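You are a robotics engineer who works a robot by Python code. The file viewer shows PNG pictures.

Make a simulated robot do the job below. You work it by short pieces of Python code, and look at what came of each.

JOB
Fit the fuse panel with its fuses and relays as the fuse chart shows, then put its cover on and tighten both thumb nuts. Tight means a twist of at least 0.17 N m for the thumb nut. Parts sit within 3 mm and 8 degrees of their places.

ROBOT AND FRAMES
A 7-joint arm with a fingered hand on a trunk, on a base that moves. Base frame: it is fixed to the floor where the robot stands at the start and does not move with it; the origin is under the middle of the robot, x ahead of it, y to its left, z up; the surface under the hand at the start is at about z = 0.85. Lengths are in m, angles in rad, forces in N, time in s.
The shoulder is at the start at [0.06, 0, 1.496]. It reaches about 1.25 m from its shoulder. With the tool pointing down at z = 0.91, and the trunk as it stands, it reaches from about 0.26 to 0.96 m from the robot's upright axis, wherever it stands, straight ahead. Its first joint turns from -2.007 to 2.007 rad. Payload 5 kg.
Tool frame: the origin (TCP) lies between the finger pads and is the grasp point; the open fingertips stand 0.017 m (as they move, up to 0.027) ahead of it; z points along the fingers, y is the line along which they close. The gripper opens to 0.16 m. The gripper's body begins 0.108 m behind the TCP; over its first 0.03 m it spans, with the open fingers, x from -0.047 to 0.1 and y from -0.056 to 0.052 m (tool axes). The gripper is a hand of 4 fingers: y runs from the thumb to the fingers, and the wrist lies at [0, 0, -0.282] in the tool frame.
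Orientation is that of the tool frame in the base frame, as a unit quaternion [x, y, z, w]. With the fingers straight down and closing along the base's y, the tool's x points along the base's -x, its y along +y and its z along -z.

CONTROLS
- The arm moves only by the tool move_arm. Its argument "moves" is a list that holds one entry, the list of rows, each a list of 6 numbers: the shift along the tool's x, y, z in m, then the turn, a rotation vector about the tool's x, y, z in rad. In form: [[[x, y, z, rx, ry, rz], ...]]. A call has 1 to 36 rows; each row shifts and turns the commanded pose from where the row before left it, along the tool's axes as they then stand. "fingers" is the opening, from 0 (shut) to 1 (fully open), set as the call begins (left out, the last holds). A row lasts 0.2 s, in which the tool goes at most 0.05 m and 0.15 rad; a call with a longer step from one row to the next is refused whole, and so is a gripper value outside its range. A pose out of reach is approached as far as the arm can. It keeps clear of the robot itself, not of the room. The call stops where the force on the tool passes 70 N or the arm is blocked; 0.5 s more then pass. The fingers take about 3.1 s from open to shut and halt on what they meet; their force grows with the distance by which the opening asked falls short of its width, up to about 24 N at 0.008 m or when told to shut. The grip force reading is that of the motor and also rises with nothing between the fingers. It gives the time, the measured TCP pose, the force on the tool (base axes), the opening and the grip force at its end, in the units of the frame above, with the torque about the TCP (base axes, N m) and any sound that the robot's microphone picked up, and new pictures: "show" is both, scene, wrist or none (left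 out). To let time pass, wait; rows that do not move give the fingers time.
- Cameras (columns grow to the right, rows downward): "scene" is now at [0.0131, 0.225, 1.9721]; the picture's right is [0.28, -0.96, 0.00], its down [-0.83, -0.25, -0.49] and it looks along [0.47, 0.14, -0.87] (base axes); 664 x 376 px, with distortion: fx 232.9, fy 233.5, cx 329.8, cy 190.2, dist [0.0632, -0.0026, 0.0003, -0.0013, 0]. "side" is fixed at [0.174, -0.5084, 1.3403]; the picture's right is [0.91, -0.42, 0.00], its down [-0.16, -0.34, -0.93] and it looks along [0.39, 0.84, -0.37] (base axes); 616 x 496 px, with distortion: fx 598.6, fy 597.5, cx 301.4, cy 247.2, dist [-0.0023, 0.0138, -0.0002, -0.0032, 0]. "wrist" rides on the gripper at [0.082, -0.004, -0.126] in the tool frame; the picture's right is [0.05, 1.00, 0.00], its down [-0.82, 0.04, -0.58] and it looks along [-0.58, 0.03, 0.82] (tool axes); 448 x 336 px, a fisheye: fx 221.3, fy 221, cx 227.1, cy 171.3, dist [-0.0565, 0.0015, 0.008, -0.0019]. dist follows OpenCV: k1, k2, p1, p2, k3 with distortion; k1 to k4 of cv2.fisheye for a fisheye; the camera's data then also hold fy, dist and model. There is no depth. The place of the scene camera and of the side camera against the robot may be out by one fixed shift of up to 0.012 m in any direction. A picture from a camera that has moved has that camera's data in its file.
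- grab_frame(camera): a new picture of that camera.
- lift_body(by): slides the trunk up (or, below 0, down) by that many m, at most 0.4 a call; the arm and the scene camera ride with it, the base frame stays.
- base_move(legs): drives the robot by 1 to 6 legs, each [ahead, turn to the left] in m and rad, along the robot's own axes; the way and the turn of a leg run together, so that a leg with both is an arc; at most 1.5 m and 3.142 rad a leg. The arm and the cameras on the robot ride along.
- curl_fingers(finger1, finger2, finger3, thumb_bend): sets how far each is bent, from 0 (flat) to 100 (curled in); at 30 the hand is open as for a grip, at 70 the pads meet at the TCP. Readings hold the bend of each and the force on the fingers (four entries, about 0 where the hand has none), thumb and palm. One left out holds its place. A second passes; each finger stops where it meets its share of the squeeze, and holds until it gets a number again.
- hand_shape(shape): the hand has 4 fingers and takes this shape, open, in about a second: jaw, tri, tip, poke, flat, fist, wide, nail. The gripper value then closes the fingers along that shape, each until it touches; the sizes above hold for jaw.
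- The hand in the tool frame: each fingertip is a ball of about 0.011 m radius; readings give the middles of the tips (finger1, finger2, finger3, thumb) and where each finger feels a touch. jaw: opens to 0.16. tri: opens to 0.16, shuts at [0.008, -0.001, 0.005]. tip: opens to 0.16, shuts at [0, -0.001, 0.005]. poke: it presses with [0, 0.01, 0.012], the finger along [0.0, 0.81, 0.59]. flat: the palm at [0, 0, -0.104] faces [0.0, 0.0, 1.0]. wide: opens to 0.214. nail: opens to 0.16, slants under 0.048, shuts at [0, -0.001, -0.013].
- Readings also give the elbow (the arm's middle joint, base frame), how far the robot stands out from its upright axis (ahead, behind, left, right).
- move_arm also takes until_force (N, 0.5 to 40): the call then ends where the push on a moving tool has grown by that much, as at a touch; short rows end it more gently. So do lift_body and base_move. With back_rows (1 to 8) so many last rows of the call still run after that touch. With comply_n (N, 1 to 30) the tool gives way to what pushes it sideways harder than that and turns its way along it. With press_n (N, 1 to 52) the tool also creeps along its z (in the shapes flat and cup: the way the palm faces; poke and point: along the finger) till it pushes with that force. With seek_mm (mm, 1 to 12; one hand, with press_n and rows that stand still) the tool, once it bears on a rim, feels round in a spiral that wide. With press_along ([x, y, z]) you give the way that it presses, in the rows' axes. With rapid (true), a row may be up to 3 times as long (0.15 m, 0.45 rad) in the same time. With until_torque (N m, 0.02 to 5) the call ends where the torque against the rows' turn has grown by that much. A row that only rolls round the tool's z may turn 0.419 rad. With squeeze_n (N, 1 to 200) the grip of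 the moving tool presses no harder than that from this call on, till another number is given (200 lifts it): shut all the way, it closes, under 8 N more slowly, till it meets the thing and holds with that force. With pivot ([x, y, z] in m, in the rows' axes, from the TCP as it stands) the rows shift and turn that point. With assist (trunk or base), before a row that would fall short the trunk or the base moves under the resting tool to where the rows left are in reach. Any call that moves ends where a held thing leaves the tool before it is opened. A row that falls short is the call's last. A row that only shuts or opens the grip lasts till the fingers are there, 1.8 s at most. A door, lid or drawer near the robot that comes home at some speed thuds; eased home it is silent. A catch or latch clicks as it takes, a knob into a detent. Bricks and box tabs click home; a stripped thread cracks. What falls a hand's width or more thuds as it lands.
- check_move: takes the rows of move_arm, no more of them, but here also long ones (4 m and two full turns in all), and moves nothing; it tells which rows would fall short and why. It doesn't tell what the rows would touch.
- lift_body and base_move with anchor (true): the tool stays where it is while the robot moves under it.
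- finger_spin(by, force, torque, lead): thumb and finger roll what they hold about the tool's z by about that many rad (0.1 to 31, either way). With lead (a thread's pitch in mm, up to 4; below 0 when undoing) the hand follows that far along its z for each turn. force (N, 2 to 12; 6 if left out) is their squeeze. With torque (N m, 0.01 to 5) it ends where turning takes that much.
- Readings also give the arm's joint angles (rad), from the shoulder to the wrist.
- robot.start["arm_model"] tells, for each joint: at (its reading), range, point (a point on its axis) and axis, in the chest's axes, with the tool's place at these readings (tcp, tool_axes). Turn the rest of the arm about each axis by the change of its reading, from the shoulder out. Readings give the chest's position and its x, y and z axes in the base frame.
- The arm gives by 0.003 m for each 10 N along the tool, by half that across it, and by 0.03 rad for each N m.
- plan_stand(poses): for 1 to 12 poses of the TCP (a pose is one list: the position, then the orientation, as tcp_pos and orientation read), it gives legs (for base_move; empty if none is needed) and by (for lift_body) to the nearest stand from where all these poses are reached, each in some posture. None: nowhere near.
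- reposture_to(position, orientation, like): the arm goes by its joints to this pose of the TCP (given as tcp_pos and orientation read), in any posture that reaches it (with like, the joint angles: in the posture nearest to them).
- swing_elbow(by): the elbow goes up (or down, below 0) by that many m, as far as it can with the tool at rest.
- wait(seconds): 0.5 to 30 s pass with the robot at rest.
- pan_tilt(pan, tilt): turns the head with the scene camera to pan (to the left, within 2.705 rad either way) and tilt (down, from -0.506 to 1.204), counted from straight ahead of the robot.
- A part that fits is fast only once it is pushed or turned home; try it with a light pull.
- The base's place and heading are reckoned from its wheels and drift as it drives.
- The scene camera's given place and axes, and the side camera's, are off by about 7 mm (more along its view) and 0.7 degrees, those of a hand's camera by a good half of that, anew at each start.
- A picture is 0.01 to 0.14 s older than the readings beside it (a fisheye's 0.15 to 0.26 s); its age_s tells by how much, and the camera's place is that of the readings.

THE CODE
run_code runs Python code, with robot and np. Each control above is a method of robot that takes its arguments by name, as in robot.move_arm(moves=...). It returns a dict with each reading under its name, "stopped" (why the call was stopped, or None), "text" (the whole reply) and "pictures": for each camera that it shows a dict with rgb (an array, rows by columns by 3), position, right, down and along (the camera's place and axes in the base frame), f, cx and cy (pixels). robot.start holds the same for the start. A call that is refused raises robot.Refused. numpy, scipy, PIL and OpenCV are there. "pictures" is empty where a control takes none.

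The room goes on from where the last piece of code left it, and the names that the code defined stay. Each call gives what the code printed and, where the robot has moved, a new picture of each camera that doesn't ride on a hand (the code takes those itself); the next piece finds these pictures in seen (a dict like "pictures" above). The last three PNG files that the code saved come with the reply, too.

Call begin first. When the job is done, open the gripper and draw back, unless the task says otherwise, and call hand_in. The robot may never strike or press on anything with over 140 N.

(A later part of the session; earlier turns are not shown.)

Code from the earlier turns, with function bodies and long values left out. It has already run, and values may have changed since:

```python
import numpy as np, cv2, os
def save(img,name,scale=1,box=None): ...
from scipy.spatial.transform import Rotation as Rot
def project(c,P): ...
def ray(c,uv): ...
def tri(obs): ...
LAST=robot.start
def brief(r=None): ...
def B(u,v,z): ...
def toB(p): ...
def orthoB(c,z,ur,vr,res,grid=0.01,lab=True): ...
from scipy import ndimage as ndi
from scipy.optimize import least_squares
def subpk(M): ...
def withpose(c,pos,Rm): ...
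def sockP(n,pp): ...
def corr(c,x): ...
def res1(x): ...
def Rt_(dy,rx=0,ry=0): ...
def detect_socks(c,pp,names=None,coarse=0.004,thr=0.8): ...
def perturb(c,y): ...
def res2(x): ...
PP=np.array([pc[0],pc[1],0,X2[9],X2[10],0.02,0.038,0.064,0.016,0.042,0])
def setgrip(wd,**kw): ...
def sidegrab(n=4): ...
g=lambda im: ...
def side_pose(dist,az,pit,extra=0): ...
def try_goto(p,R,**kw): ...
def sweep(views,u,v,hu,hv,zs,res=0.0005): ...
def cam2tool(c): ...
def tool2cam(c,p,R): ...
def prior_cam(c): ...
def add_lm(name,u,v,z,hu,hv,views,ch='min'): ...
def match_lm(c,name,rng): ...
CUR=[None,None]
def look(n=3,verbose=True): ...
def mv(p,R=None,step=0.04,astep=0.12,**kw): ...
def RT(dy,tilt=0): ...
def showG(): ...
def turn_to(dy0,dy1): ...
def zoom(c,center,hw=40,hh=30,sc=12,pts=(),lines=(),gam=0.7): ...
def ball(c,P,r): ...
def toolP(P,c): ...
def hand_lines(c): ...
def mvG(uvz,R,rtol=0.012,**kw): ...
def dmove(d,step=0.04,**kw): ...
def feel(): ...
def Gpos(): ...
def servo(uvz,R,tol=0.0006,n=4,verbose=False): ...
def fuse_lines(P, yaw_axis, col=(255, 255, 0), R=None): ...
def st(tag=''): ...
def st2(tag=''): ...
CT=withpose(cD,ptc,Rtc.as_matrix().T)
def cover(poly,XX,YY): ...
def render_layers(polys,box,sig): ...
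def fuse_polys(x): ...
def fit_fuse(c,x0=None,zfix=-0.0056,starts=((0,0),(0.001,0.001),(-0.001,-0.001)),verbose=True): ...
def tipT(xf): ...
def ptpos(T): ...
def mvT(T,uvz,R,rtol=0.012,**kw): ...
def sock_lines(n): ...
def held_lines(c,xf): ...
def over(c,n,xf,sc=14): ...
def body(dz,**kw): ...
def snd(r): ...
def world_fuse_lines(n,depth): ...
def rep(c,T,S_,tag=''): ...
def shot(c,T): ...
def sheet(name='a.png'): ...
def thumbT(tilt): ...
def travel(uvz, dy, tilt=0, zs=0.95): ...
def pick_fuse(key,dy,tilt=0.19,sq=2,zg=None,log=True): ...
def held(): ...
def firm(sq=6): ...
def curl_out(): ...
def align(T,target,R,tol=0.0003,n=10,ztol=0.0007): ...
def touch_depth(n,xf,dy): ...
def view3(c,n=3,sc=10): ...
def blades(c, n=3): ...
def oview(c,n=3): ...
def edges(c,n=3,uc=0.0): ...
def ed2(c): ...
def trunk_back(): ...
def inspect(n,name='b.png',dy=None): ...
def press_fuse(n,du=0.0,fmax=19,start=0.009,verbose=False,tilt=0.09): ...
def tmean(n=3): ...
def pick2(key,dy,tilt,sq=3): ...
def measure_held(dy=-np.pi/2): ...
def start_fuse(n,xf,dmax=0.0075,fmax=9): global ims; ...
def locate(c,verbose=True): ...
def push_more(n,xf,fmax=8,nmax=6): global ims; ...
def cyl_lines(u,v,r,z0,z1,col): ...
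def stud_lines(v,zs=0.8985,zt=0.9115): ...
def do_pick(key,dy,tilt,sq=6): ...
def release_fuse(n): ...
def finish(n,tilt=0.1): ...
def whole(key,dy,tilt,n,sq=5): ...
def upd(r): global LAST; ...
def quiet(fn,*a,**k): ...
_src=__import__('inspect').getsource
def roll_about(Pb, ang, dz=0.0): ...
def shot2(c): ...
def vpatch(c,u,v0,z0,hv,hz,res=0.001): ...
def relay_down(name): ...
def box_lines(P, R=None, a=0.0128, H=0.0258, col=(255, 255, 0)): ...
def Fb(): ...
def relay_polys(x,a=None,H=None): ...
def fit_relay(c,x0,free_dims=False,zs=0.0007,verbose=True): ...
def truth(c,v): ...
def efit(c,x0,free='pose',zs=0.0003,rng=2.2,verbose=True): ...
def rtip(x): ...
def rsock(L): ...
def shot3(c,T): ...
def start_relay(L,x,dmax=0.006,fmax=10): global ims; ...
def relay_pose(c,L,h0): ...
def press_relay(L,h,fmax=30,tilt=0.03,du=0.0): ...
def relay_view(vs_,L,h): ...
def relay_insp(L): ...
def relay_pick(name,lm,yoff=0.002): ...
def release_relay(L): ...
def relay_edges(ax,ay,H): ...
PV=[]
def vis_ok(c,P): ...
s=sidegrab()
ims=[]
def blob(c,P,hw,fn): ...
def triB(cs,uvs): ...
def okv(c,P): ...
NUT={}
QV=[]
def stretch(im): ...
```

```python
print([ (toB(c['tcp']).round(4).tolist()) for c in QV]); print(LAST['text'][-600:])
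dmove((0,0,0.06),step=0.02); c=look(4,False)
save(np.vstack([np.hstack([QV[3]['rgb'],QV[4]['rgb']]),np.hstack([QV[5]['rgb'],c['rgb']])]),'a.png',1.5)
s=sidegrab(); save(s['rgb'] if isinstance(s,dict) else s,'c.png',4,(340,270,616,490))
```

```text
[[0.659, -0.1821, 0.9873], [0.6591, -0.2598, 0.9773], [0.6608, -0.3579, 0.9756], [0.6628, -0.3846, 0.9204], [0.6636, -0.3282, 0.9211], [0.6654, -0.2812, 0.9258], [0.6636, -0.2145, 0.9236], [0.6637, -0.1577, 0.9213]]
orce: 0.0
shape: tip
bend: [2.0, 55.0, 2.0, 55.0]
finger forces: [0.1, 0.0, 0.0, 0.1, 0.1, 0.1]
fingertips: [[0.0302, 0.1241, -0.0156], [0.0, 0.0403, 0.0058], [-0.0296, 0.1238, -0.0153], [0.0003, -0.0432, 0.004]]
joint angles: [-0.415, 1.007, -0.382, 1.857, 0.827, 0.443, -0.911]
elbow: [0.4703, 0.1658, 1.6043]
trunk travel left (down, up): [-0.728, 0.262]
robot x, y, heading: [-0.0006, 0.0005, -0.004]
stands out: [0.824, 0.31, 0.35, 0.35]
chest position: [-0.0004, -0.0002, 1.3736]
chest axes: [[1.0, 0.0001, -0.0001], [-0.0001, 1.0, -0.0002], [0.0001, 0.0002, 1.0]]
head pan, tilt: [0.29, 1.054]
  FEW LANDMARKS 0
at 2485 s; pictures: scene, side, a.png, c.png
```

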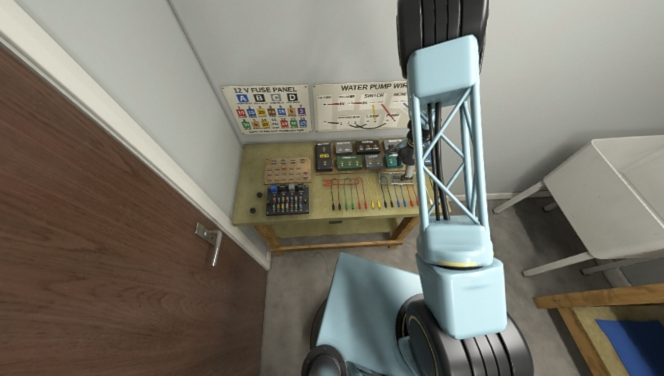

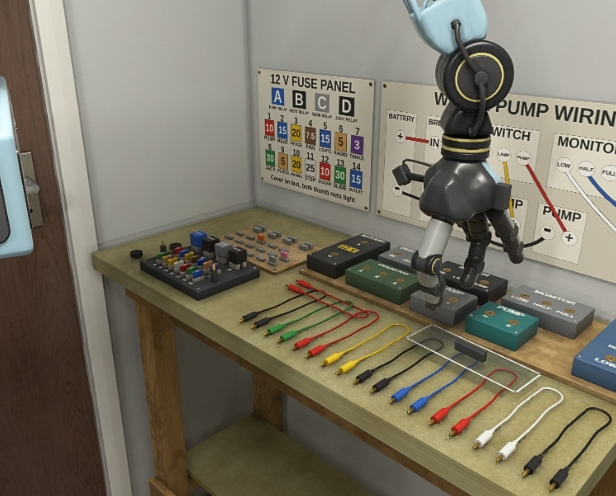

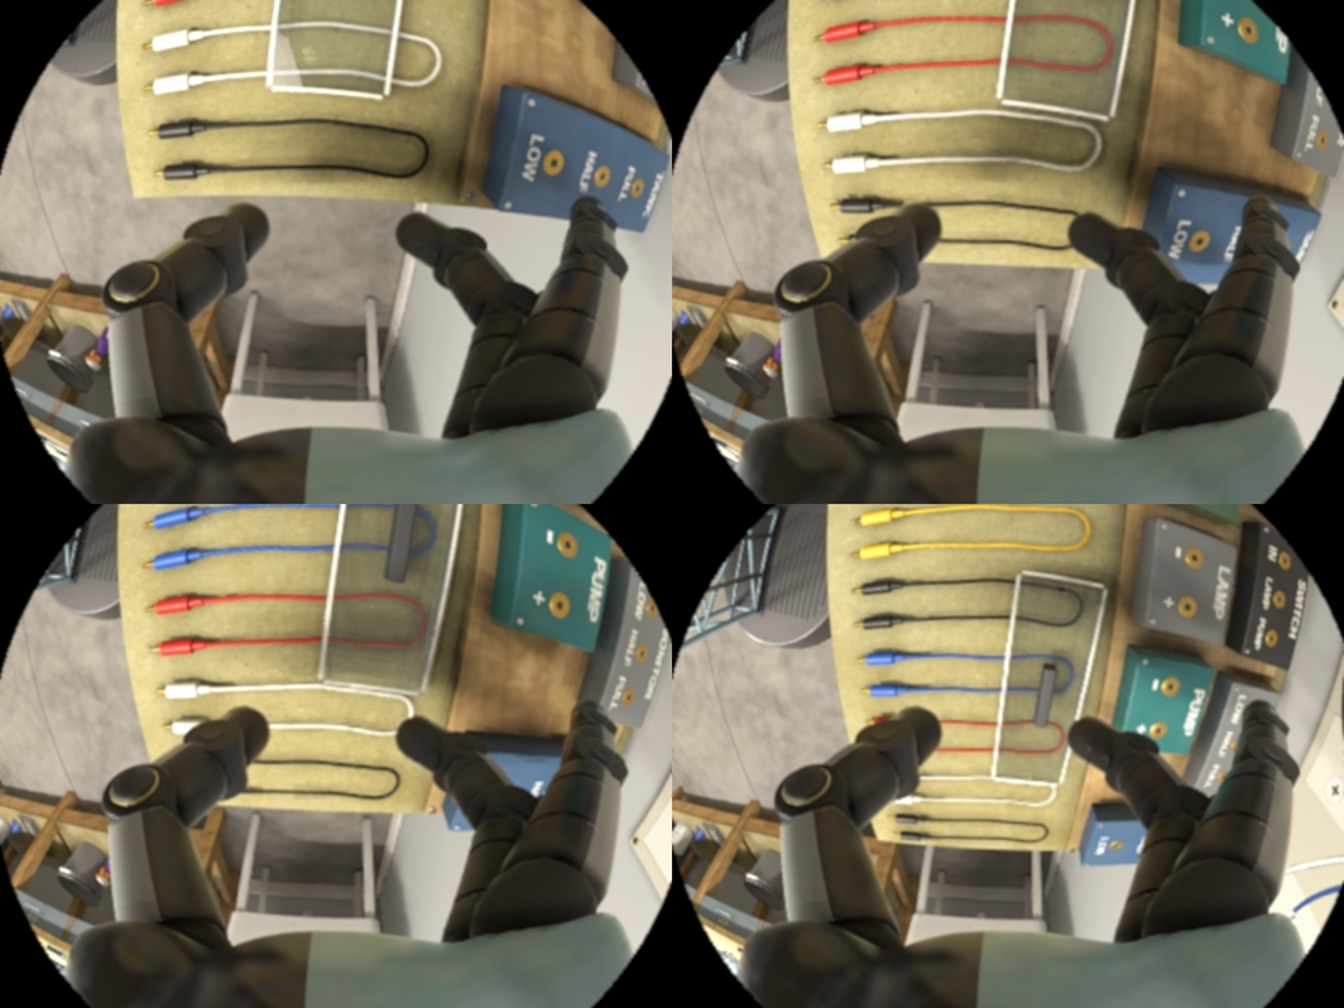

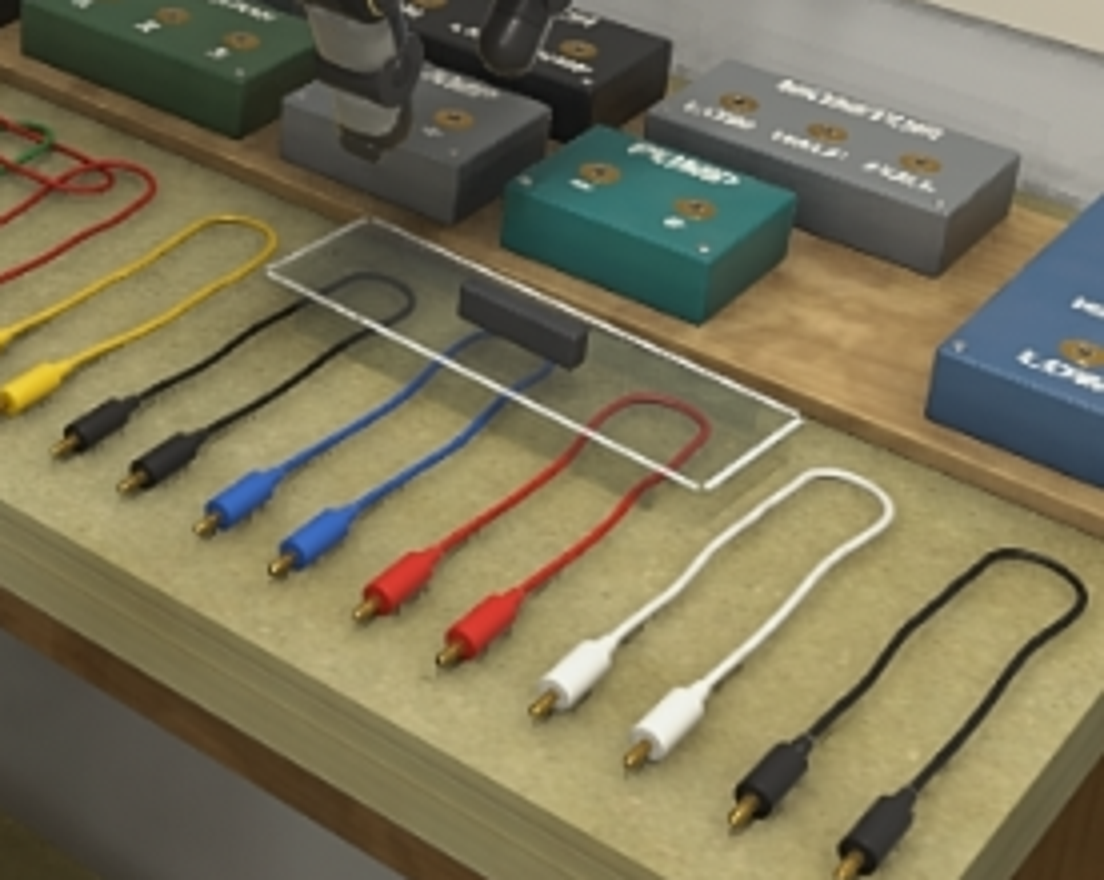

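```python
QW=[]
for (u,v,z) in [(0.695,-0.12,0.96),(0.695,-0.18,0.955),(0.695,-0.25,0.975),(0.63,-0.2,0.955),(0.74,-0.2,0.965)]:
    travel((u,v,z),-np.pi/2,zs=z); QW.append(quiet(look,5,False))
def frame_pts(hl,hw):
    P=[];D=[]
    for s in (-1,1):
        for t in np.linspace(-0.92,0.92,24): P.append((t*hl,s*hw,0)); D.append((1,0,0))
        for t in np.linspace(-0.8,0.8,9): P.append((s*hl,t*hw,0)); D.append((0,1,0))
    return np.array(P,float),np.array(D,float)
def ridge(c,Pw,Dw,rng,mask=None):
    a=project(c,Pw); b=project(c,Pw+Dw*1e-4); t=(b-a)/np.linalg.norm(b-a,axis=1)[:,None]; n=np.c_[-t[:,1],t[:,0]]
    I=c['rgb'].astype(np.float32).min(2); ss=np.arange(-rng-4,rng+4.01,0.1); meas=[];w=[]
    for ai,ti,ni in zip(a,t,n):
        if not(8<ai[0]<440 and 3<ai[1]<280): meas.append(ai); w.append(0); continue
        uv=(ai+ss[:,None,None]*ni+np.array([-1.5,0,1.5])[None,:,None]*ti).astype(np.float32)
        pf=cv2.remap(I,uv[...,0],uv[...,1],cv2.INTER_CUBIC).mean(1); r_=ndi.gaussian_filter1d(pf,10)-ndi.gaussian_filter1d(pf,22)
        r_[np.abs(ss)>rng]=-99; i=r_.argmax(); lo=max(pf[max(i-35,0)],pf[min(i+35,len(pf)-1)])
        meas.append(ai+ss[i]*ni); w.append(float(pf[i]-lo>25 and abs(ss[i])<rng-0.15))
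    return np.array(meas),n,np.array(w)
def plateR(yaw,ru=0,rv=0): return RT(-np.pi/2+yaw)*Rot.from_rotvec([ru,rv,0])
def fit_plate_world(cs,x):
    x=np.array(x,float)
    def W(x):
        P,D=frame_pts(x[6],x[7]); R=plateR(*x[3:6]); return B(*x[:3])+R.apply(P),R.apply(D)
    for rng in (6,3,2):
        Ms=[ridge(c,*W(x),rng) for c in cs]
        def rs(x):
            Pw,_=W(x); return np.concatenate([((project(c,Pw)-m)*n).sum(1)*w for c,(m,n,w) in zip(cs,Ms)])
        f=least_squares(rs,x,loss='soft_l1',f_scale=0.4,x_scale=0.001); x=f.x
    print((x*1000).round(1),'n',[int(m[2].sum()) for m in Ms],'med',np.median(np.abs(f.fun[f.fun!=0])).round(2)); return x
xp=fit_plate_world(QW+QV[5:8],[0.694,-0.183,0.86,-0.06,0,0,0.096,0.033])
xp0=fit_plate_world(QV[0:4],[0.661,-0.234,0.86,-0.05,0,0,0.096,0.033])
def handle_lines(x,h=0.016,hl=0.025,hw=0.005,z0=0.001):
    R=plateR(*x[3:6]); q=lambda a,b,z:B(*x[:3])+R.apply([a,b,-z])
    L=[([q(-hl,-hw,z),q(-hl,hw,z),q(hl,hw,z),q(hl,-hw,z),q(-hl,-hw,z)],col) for z,col in ((z0,(0,255,255)),(z0+h,(255,255,0)))]
    return L
save(np.vstack([np.hstack([zoom(c,project(c,B(xp[0],xp[1],0.87)),25,35,8,lines=handle_lines(xp)) for c in cs]) for cs in ((QW[0],QW[1],QW[2]),(QW[3],QW[4],QV[6]))]),'a.png')
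```

```text
FEW LANDMARKS 0
  FEW LANDMARKS 0
  FEW LANDMARKS 0
  FEW LANDMARKS 0
  FEW LANDMARKS 0
[ 695.  -185.7  866.4  -71.3  -10.7   -0.6   93.7   32.3] n [64, 66, 48, 61, 54, 31, 54, 60] med 0.3
[ 661.  -232.8  868.5  -53.     7.6    0.    93.1   32. ] n [64, 63, 32, 22] med 0.21
at 2497 s; pictures: scene, side, a.png
```

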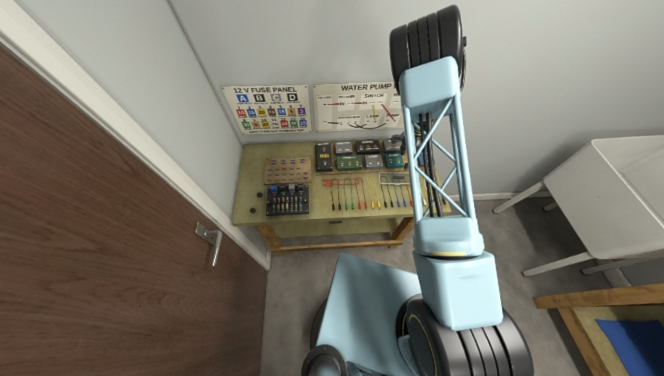

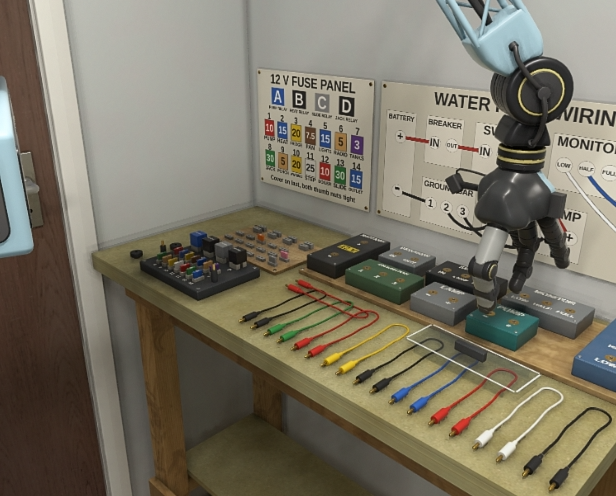

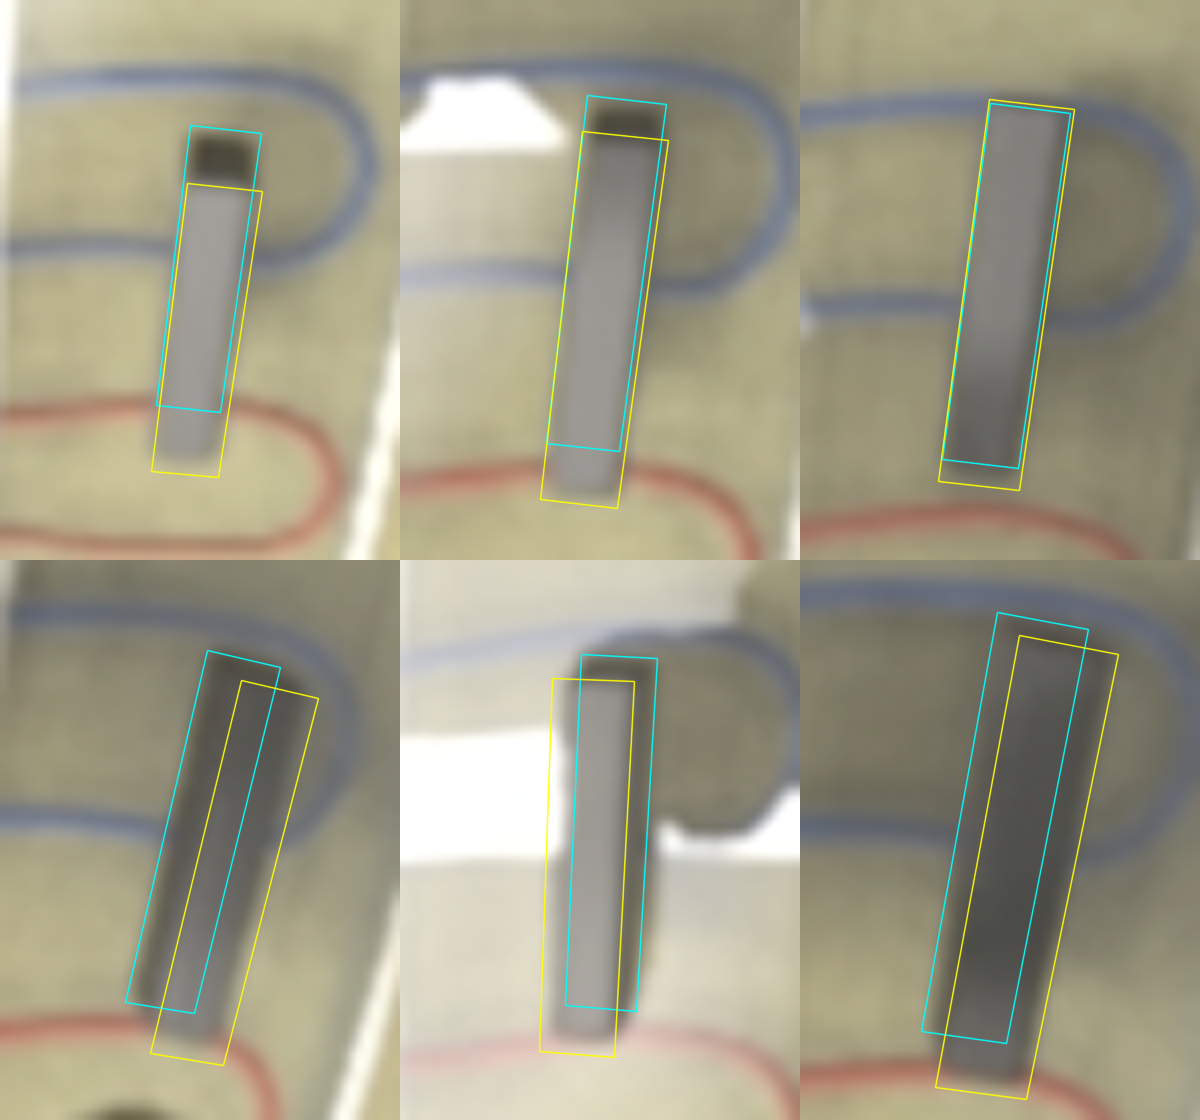

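```python
save(g(orthoB(QW[4],0.889,(0.72,0.93),(-0.33,-0.09),0.0003,0.01)),'a.png',1.2)
for nm,(u,v) in {'pump':(0.80,-0.19),'monitor':(0.875,-0.19),'lamp':(0.80,-0.09),'cable':(0.60,-0.175)}.items():
    cs=[c for c in QW+QV if (lambda uv:30<uv[0]<375 and 15<uv[1]<135)(project(c,B(u,v,0.885)))]
    print(nm,len(cs),sweep(cs,u,v,0.02,0.022,np.arange(0.845,0.91,0.001)) if len(cs)>1 else None)
s=sidegrab(); ss=[sidegrab() for _ in range(6)]; im=np.mean([(x['rgb'] if isinstance(x,dict) else x).astype(float) for x in ss],0).astype(np.uint8)
save(g(im),'c.png',8,(395,310,555,410))
```

```text
pump 6 (np.float64(0.889), np.float32(0.77))
monitor 1 None
lamp 4 (np.float64(0.893), np.float32(0.64))
cable 7 (np.float64(0.854), np.float32(0.89))
at 2497 s; pictures: a.png, c.png
```

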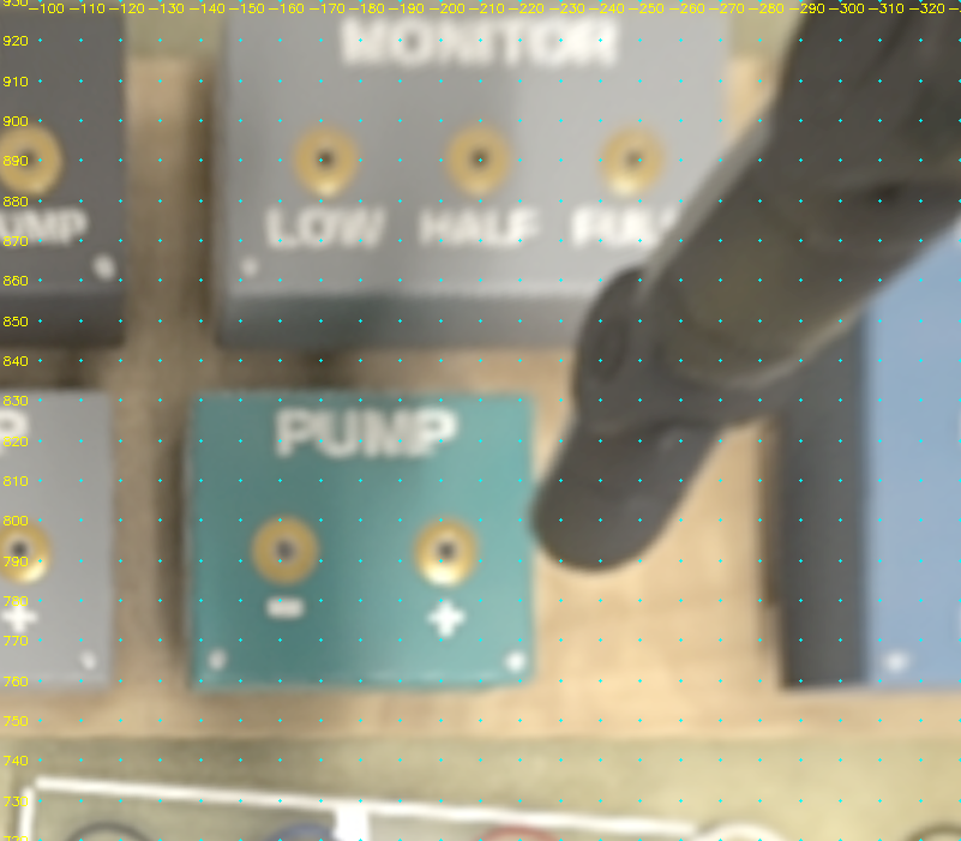

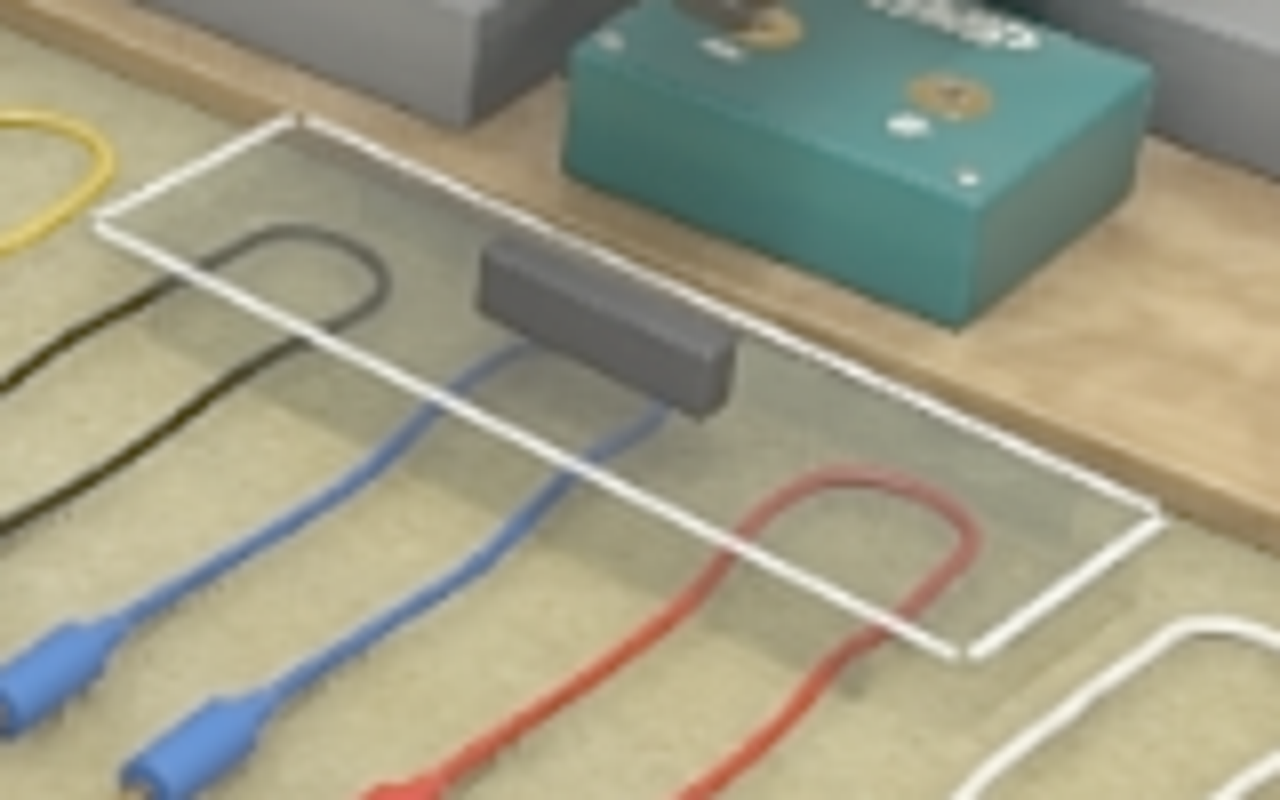

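```python
HL,HW=0.0935,0.0322
def plate_tool(c,x0,rngs=(5,2.5,2),verbose=True):
    cc=dict(CT); cc['rgb']=c['rgb']; P,D=frame_pts(HL,HW); x=np.array(x0,float); X0=x.copy()
    def W(x): R=Rot.from_rotvec(x[3:]); return x[:3]+R.apply(P),R.apply(D)
    for rng in rngs:
        m,n,w=ridge(cc,*W(x),rng)
        f=least_squares(lambda x:np.r_[((project(cc,W(x)[0])-m)*n).sum(1)*w,(x-X0)/[.02,.02,.02,.1,.1,.1]*0.3],x,loss='soft_l1',f_scale=0.4,x_scale=0.001); x=f.x
    e=f.fun[:len(w)][w>0]
    if verbose: print('  plate in tool',(x[:3]*1e3).round(1),np.degrees(x[3:]).round(1),'n',int(w.sum()),'ends',int(w[24:33].sum()),int(w[57:].sum()),'med %.2f'%np.median(np.abs(e)))
    return x,(m,w,project(cc,W(x)[0]))
def plate_guess(xw):
    return np.r_[CUR[1].inv().apply(B(*xw[:3])-CUR[0]),(CUR[1].inv()*plateR(*xw[3:6])).as_rotvec()]
def plate_vis(c,info,sc=2.5):
    im=cv2.resize(g(c['rgb']),None,fx=sc,fy=sc,interpolation=cv2.INTER_CUBIC)
    for m,w,p in zip(*info): cv2.circle(im,tuple(np.round((p+0.5)*sc).astype(int).tolist()),2,(255,0,0) if w else (0,0,255),-1)
    return im
_loc=locate
def look0(n=1):
    import io,contextlib
    with contextlib.redirect_stdout(io.StringIO()): return look(n,False)
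setgrip(0.022,squeeze_n=14); look0(); print(LAST['fingertips'],LAST['bend'])
Rc=RT(-np.pi/2+xp[3],0.11); TCc=np.array([0,0.0005,0.0065])
mvT(TCc,(xp[0],xp[1],0.93),Rc,step=0.02); c=look0(2)
xw=xp.copy()
for z in (0.905,0.893):
    x,info=plate_tool(c,plate_guess(xw)); xw[:3]=toB(CUR[0]+CUR[1].apply(x[:3])); print(xw[:3])
    mvT(TCc,(xw[0],xw[1],z),Rc,step=0.008); c=look0(3); st2()
x,info=plate_tool(c,plate_guess(xw)); print(toB(CUR[0]+CUR[1].apply(x[:3])),ptpos(TCc)); save(plate_vis(c,info),'a.png')
```

```text
[[0.0306, 0.125, -0.0151], [-0.0004, 0.021, 0.0063], [-0.0305, 0.1233, -0.0135], [0.0, -0.0246, 0.0042]] [2.0, 65.0, 2.0, 64.0]
  plate in tool [ 0.1 -6.  70.1] [5.8 0.  0.1] n 52 ends 9 9 med 0.02
[ 0.6953 -0.1862  0.8673]
 [ 692.4 -186.   915.9] w 0.0221 g 0.1 mF [0.26, 0.08, 0.08] [1.0, 65.0, 2.0, 64.0] [0.0, 0.1, 0.0, 0.0, 0.0, 0.0] tips [-0.0004, 0.021, 0.0063] [0.0, -0.0246, 0.0042] touch None
  plate in tool [-0.  -3.3 44.4] [6.7 0.  0.1] n 53 ends 9 9 med 0.10
[ 0.6943 -0.1856  0.8675]
 [ 694.  -185.8  903.8] w 0.0221 g 0.2 mF [0.19, 0.0, 0.3] [1.0, 65.0, 2.0, 64.0] [0.0, 0.0, 0.0, 0.0, 0.0, 0.0] tips [-0.0004, 0.021, 0.0063] [0.0, -0.0246, 0.0042] touch None
  plate in tool [ 0.2 -3.  31.9] [ 7.  -0.2  0.1] n 49 ends 9 9 med 0.09
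[ 0.6948 -0.1852  0.8678] [ 0.6954 -0.1855  0.8934]
at 2505 s; pictures: scene, side, a.png
```

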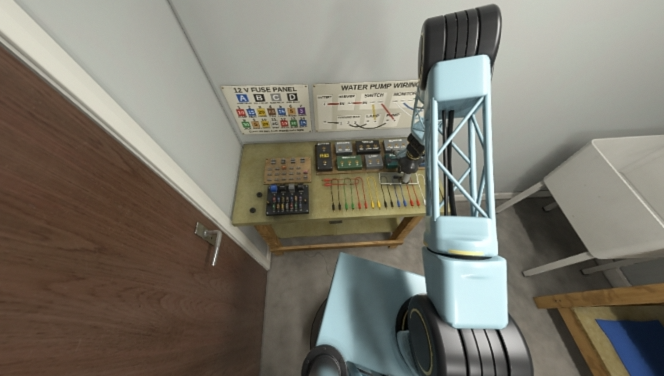

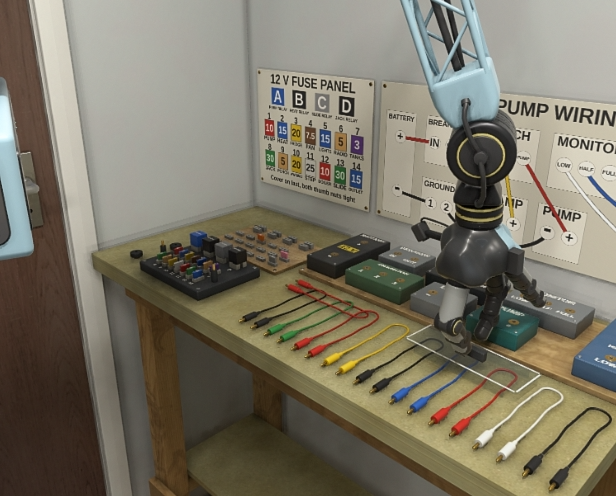

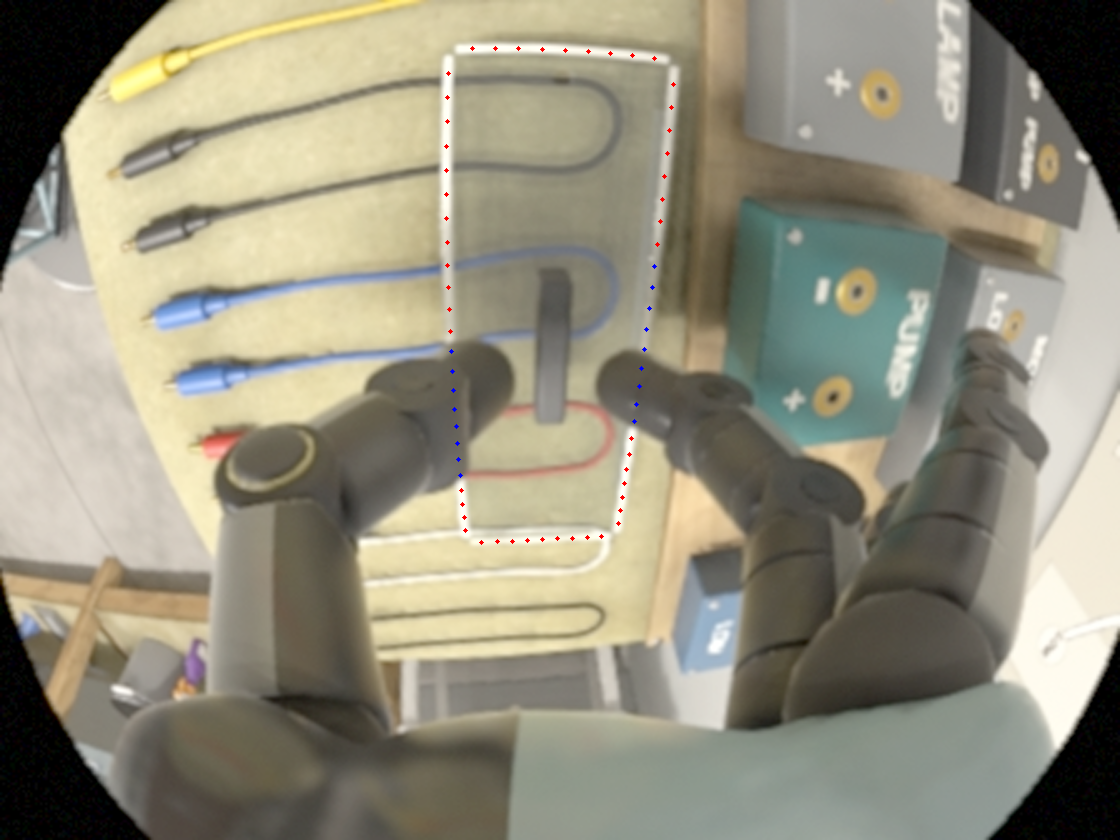

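```python
mvT(TCc,(xw[0]+0.0003,xw[1],0.885),Rc,step=0.004); look0()
for k in range(12):
    ff=LAST['finger forces']
    if max(ff)>0.5: break
    body(-0.001); c=look0(); print(ptpos(TCc).round(4),LAST['mean force'],LAST['finger forces'],LAST.get('touch'))
c=look0(3); x,info=plate_tool(c,plate_guess(xw)); save(zoom(c,(224,150),80,60,7),'a.png')
```

```text
[ 0.6952 -0.1866  0.883 ] [-0.1, -0.24, -0.03] [0.0, 0.0, 0.0, 0.0, 0.0, 0.1] None
[ 0.6948 -0.1866  0.8829] [-0.15, -0.2, 0.54] [0.0, 0.1, 0.0, 0.0, 0.3, 0.0] [None, None, None, [-0.0082, -0.0271, 0.0187]]
[ 0.6946 -0.1866  0.8827] [-0.11, 0.31, 2.84] [0.0, 0.1, 0.0, 0.0, 2.7, 0.0] [None, None, None, [-0.0032, -0.0262, 0.0201]]
  plate in tool [ 0.8 -1.1 20.8] [ 6.7 -0.2  0.1] n 51 ends 9 9 med 0.09
at 2511 s; pictures: scene, side, a.png
```

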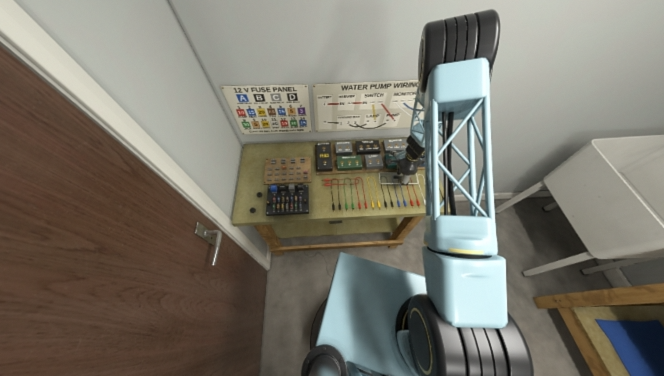

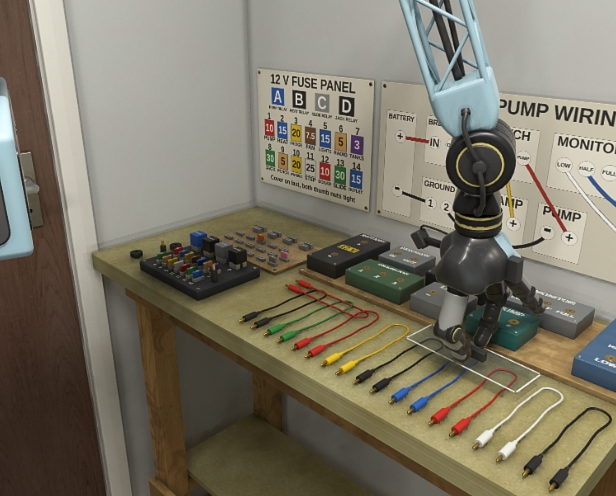

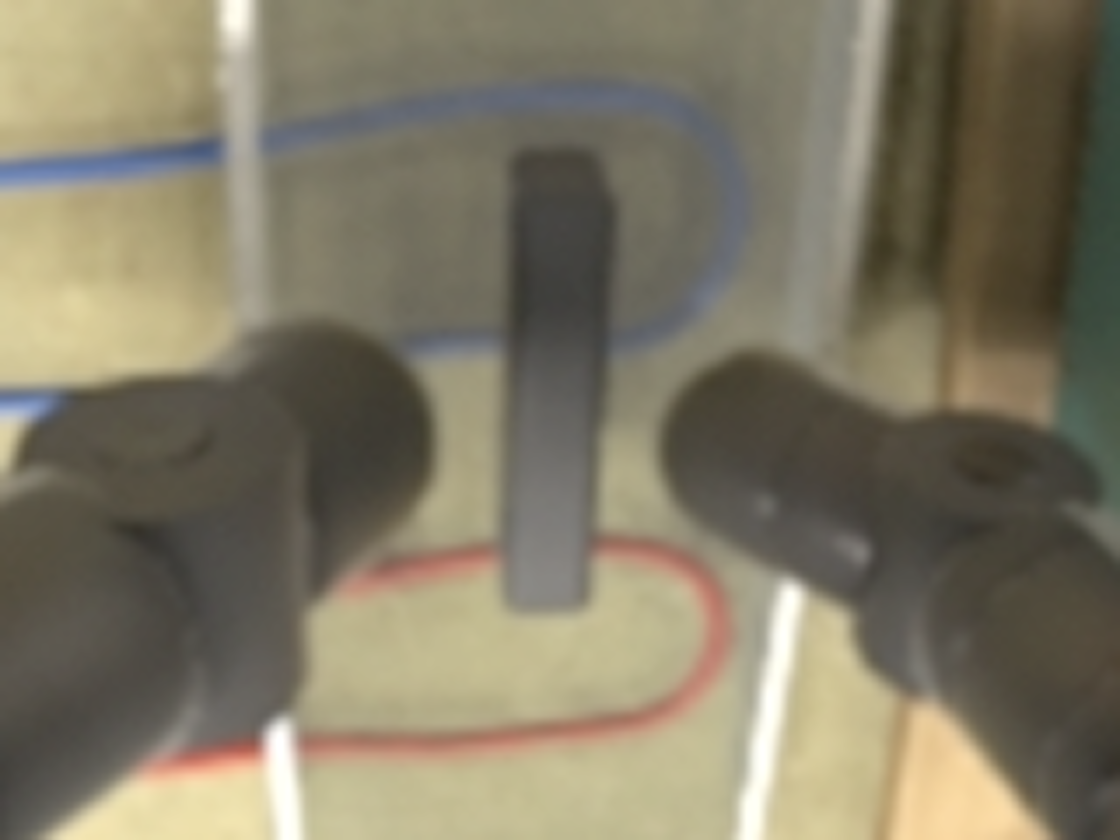

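```python
body(0.001); look0(); st2()
upd(robot.curl_fingers(finger2=78,thumb_bend=78)); upd(robot.wait(seconds=1.0)); c=look0(3); st2('closed'); print(tmean(3))
x,info=plate_tool(c,x)
for dz in (0.002,0.002,0.003):
    dmove((0,0,dz),step=0.001); c=look0(2); st2('up'); x,info=plate_tool(c,x)
save(zoom(c,(224,150),80,60,7),'a.png')
```

```text
[ 693.5 -186.7  893.5] w 0.0215 g 0.0 mF [0.43, -0.01, 0.81] [1.0, 65.0, 2.0, 65.0] [0.0, 0.0, 0.0, 0.0, 0.8, 0.0] tips [-0.0004, 0.021, 0.0063] [0.0, -0.0246, 0.0042] touch [None, None, None, [-0.0053, -0.0269, 0.0185]]
closed [ 693.6 -186.7  893.3] w 0.1281 g 3.4 mF [0.34, 0.16, -0.25] [1.0, 69.0, 2.0, 67.0] [0.0, 3.6, 0.1, 0.1, 3.3, 0.0] tips [0.0, 0.0125, 0.0031] [0.0, -0.0141, 0.0001] touch [None, [-0.001, 0.0048, 0.0072], None, [0.0001, -0.0056, 0.0064]]
[[-0.0005  0.0045  0.0074]
 [ 0.0006 -0.0053  0.0063]]
  plate in tool [ 0.6 -1.6 20.9] [ 6.9 -0.2  0.2] n 49 ends 9 9 med 0.10
up [ 694.2 -187.1  896.2] w 0.1261 g 1.9 mF [0.58, 0.07, 2.04] [1.0, 71.0, 2.0, 67.0] [0.1, 3.1, 0.0, 0.1, 1.6, 0.1] tips [-0.0001, 0.0099, 0.0021] [-0.0002, -0.0125, 0.001] touch [None, [-0.0005, 0.0048, 0.0098], None, [-0.0001, -0.0047, 0.0094]]
  plate in tool [ 0.5 -2.3 23.8] [ 7.  -0.2  0.1] n 52 ends 9 9 med 0.09
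STOPPED stopped in row 3: the held thing left the tool; the commanded pose is now the measured one
up [ 693.5 -186.9  897.7] w 0.1265 g 0.6 mF [0.38, 0.35, 1.23] [1.0, 71.0, 2.0, 67.0] [0.0, 2.2, 0.0, 0.1, 0.1, 0.0] tips [0.0001, 0.0098, 0.0034] [-0.0002, -0.0125, 0.001] touch [None, [-0.0001, 0.0024, 0.0082], None, None]
  plate in tool [ 0.4 -2.6 25.3] [ 7.  -0.2  0.4] n 51 ends 9 9 med 0.10
up [ 693.2 -186.9  898.9] w 0.1265 g 0.0 mF [0.27, 0.28, -0.14] [1.0, 72.0, 2.0, 67.0] [0.1, 0.1, 0.0, 0.1, 0.1, 0.0] tips [0.0002, 0.0079, 0.0032] [-0.0002, -0.0125, 0.001] touch None
  plate in tool [ 0.2 -2.4 27.4] [ 6.8 -0.2  0.4] n 49 ends 9 9 med 0.10
at 2522 s; pictures: scene, side, a.png
```

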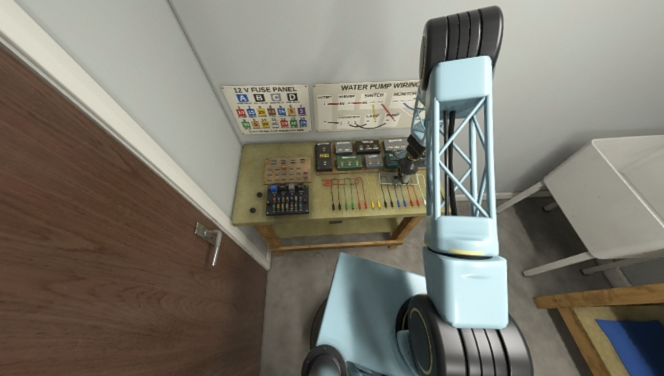

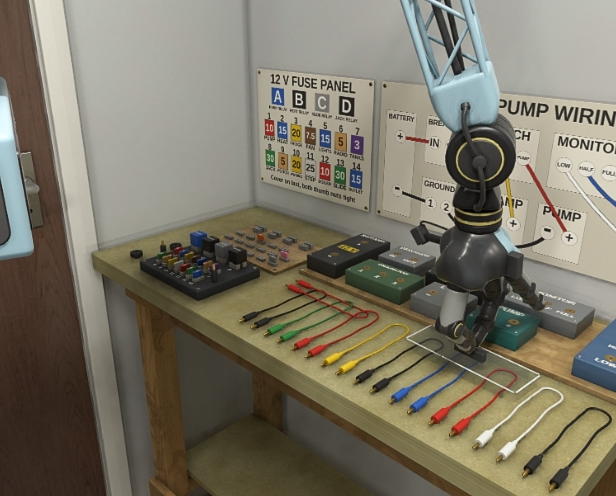

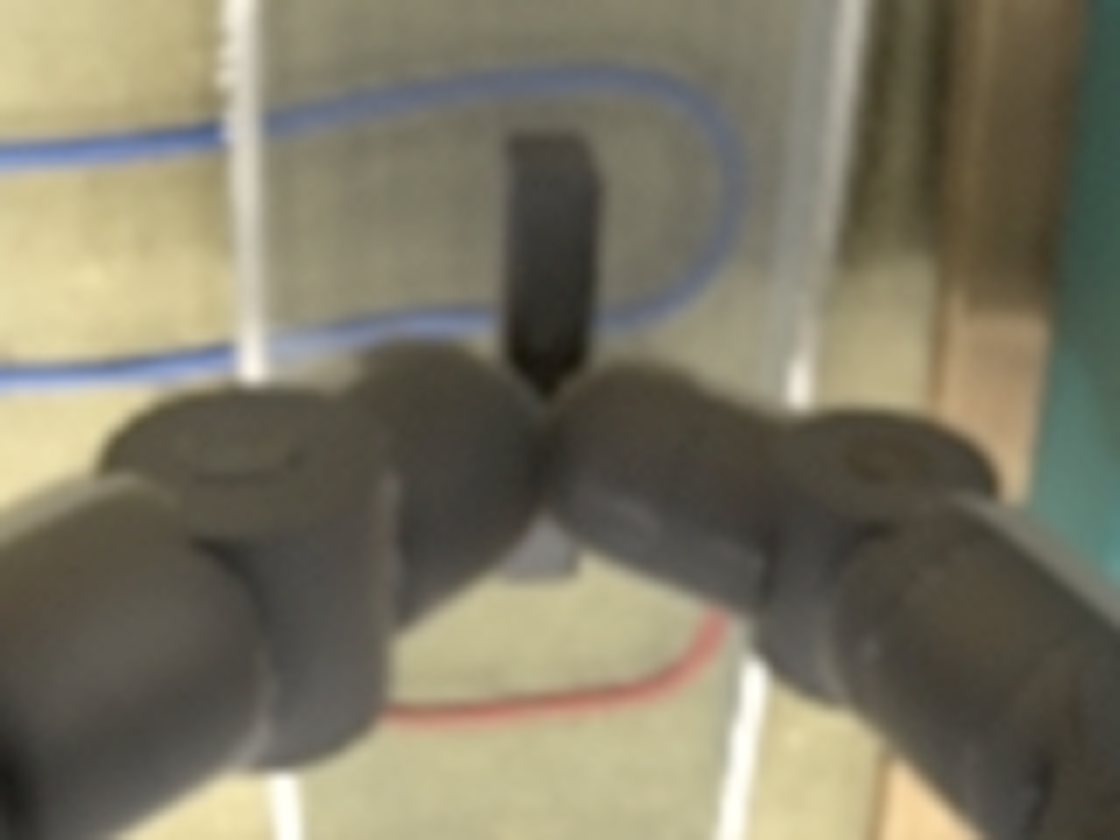

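```python
dmove((0,0,0.045),step=0.015); look0()
upd(robot.hand_shape(shape='jaw')); setgrip(0.022,squeeze_n=14); c=look0(2); print(LAST['fingertips'],LAST['bend'])
Rc=RT(-np.pi/2+xp[3],0.04); TCc=np.array([0,0.0,0.0065])
mvT(TCc,(xw[0],xw[1],0.92),Rc,step=0.02); c=look0(2)
for z in (0.900,0.887):
    x,info=plate_tool(c,plate_guess(xw)); xw[:3]=toB(CUR[0]+CUR[1].apply(x[:3])); print(xw[:3])
    mvT(TCc,(xw[0],xw[1],z),Rc,step=0.008); c=look0(3); st2()
for k in range(12):
    if max(LAST['finger forces'])>1.2: break
    body(-0.001); c=look0(); print(ptpos(TCc).round(4),LAST['mean force'],LAST['finger forces'],LAST.get('touch'))
c=look0(3); x,info=plate_tool(c,plate_guess(xw)); save(zoom(c,(224,150),80,60,7),'a.png'); print(LAST['fingertips'])
```

```text
[[0.0297, 0.0212, 0.0057], [0.0002, 0.0204, 0.0062], [-0.0298, 0.021, 0.0063], [-0.0006, -0.0241, 0.0039]] [65.0, 65.0, 65.0, 64.0]
  plate in tool [-0.2 -1.3 60.1] [2.1 0.3 0.4] n 47 ends 9 9 med 0.09
[ 0.6938 -0.1859  0.8667]
 [ 694.2 -185.7  908.9] w 0.0221 g 0.1 mF [0.01, 0.03, 0.05] [65.0, 65.0, 65.0, 64.0] [0.1, 0.1, 0.1, 0.0, 0.0, 0.0] tips [0.0002, 0.0204, 0.0062] [-0.0006, -0.0241, 0.0039] touch None
  plate in tool [-1.1 -2.1 37.8] [ 2.1 -0.2  0.3] n 47 ends 9 9 med 0.09
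[ 0.6934 -0.1862  0.867 ]
 [ 693.8 -185.4  899.1] w 0.0221 g 0.0 mF [0.28, -0.06, 0.0] [65.0, 65.0, 65.0, 64.0] [0.1, 0.1, 0.1, 0.0, 0.0, 0.0] tips [0.0002, 0.0204, 0.0062] [-0.0006, -0.0241, 0.0039] touch None
[ 0.693  -0.1858  0.8873] [0.02, -0.06, -0.13] [0.0, 0.0, 0.0, 0.0, 0.0, 0.0] None
[ 0.6943 -0.1853  0.8853] [0.17, -0.36, -0.24] [0.1, 0.1, 0.0, 0.0, 0.0, 0.0] None
[ 0.6927 -0.1857  0.8845] [0.09, -0.1, 0.02] [0.0, 0.1, 0.0, 0.0, 0.0, 0.0] None
[ 0.693  -0.1858  0.8841] [-0.14, 0.06, -0.27] [0.0, 0.0, 0.1, 0.0, 0.1, 0.0] None
[ 0.6938 -0.1854  0.8831] [-0.28, -0.17, 0.21] [0.0, 0.1, 0.0, 0.0, 0.0, 0.1] None
[ 0.6936 -0.1854  0.8823] [-0.02, 0.04, -0.03] [0.0, 0.0, 0.0, 0.0, 0.1, 0.1] None
[ 0.6944 -0.1845  0.8808] [0.02, -0.25, -0.18] [0.0, 0.0, 0.0, 0.0, 0.1, 0.0] None
[ 0.6939 -0.1867  0.8808] [0.03, 0.28, 1.81] [0.0, 0.1, 0.0, 0.0, 2.9, 0.0] [None, None, None, [-0.0029, -0.0262, 0.0188]]
  plate in tool [-0.4 -1.  19.2] [ 2.3 -0.3  0.3] n 43 ends 9 9 med 0.09
[[0.0297, 0.0212, 0.0057], [0.0002, 0.0204, 0.0062], [-0.0298, 0.021, 0.0063], [0.0003, -0.0231, 0.0037]]
at 2545 s; pictures: scene, side, a.png
```

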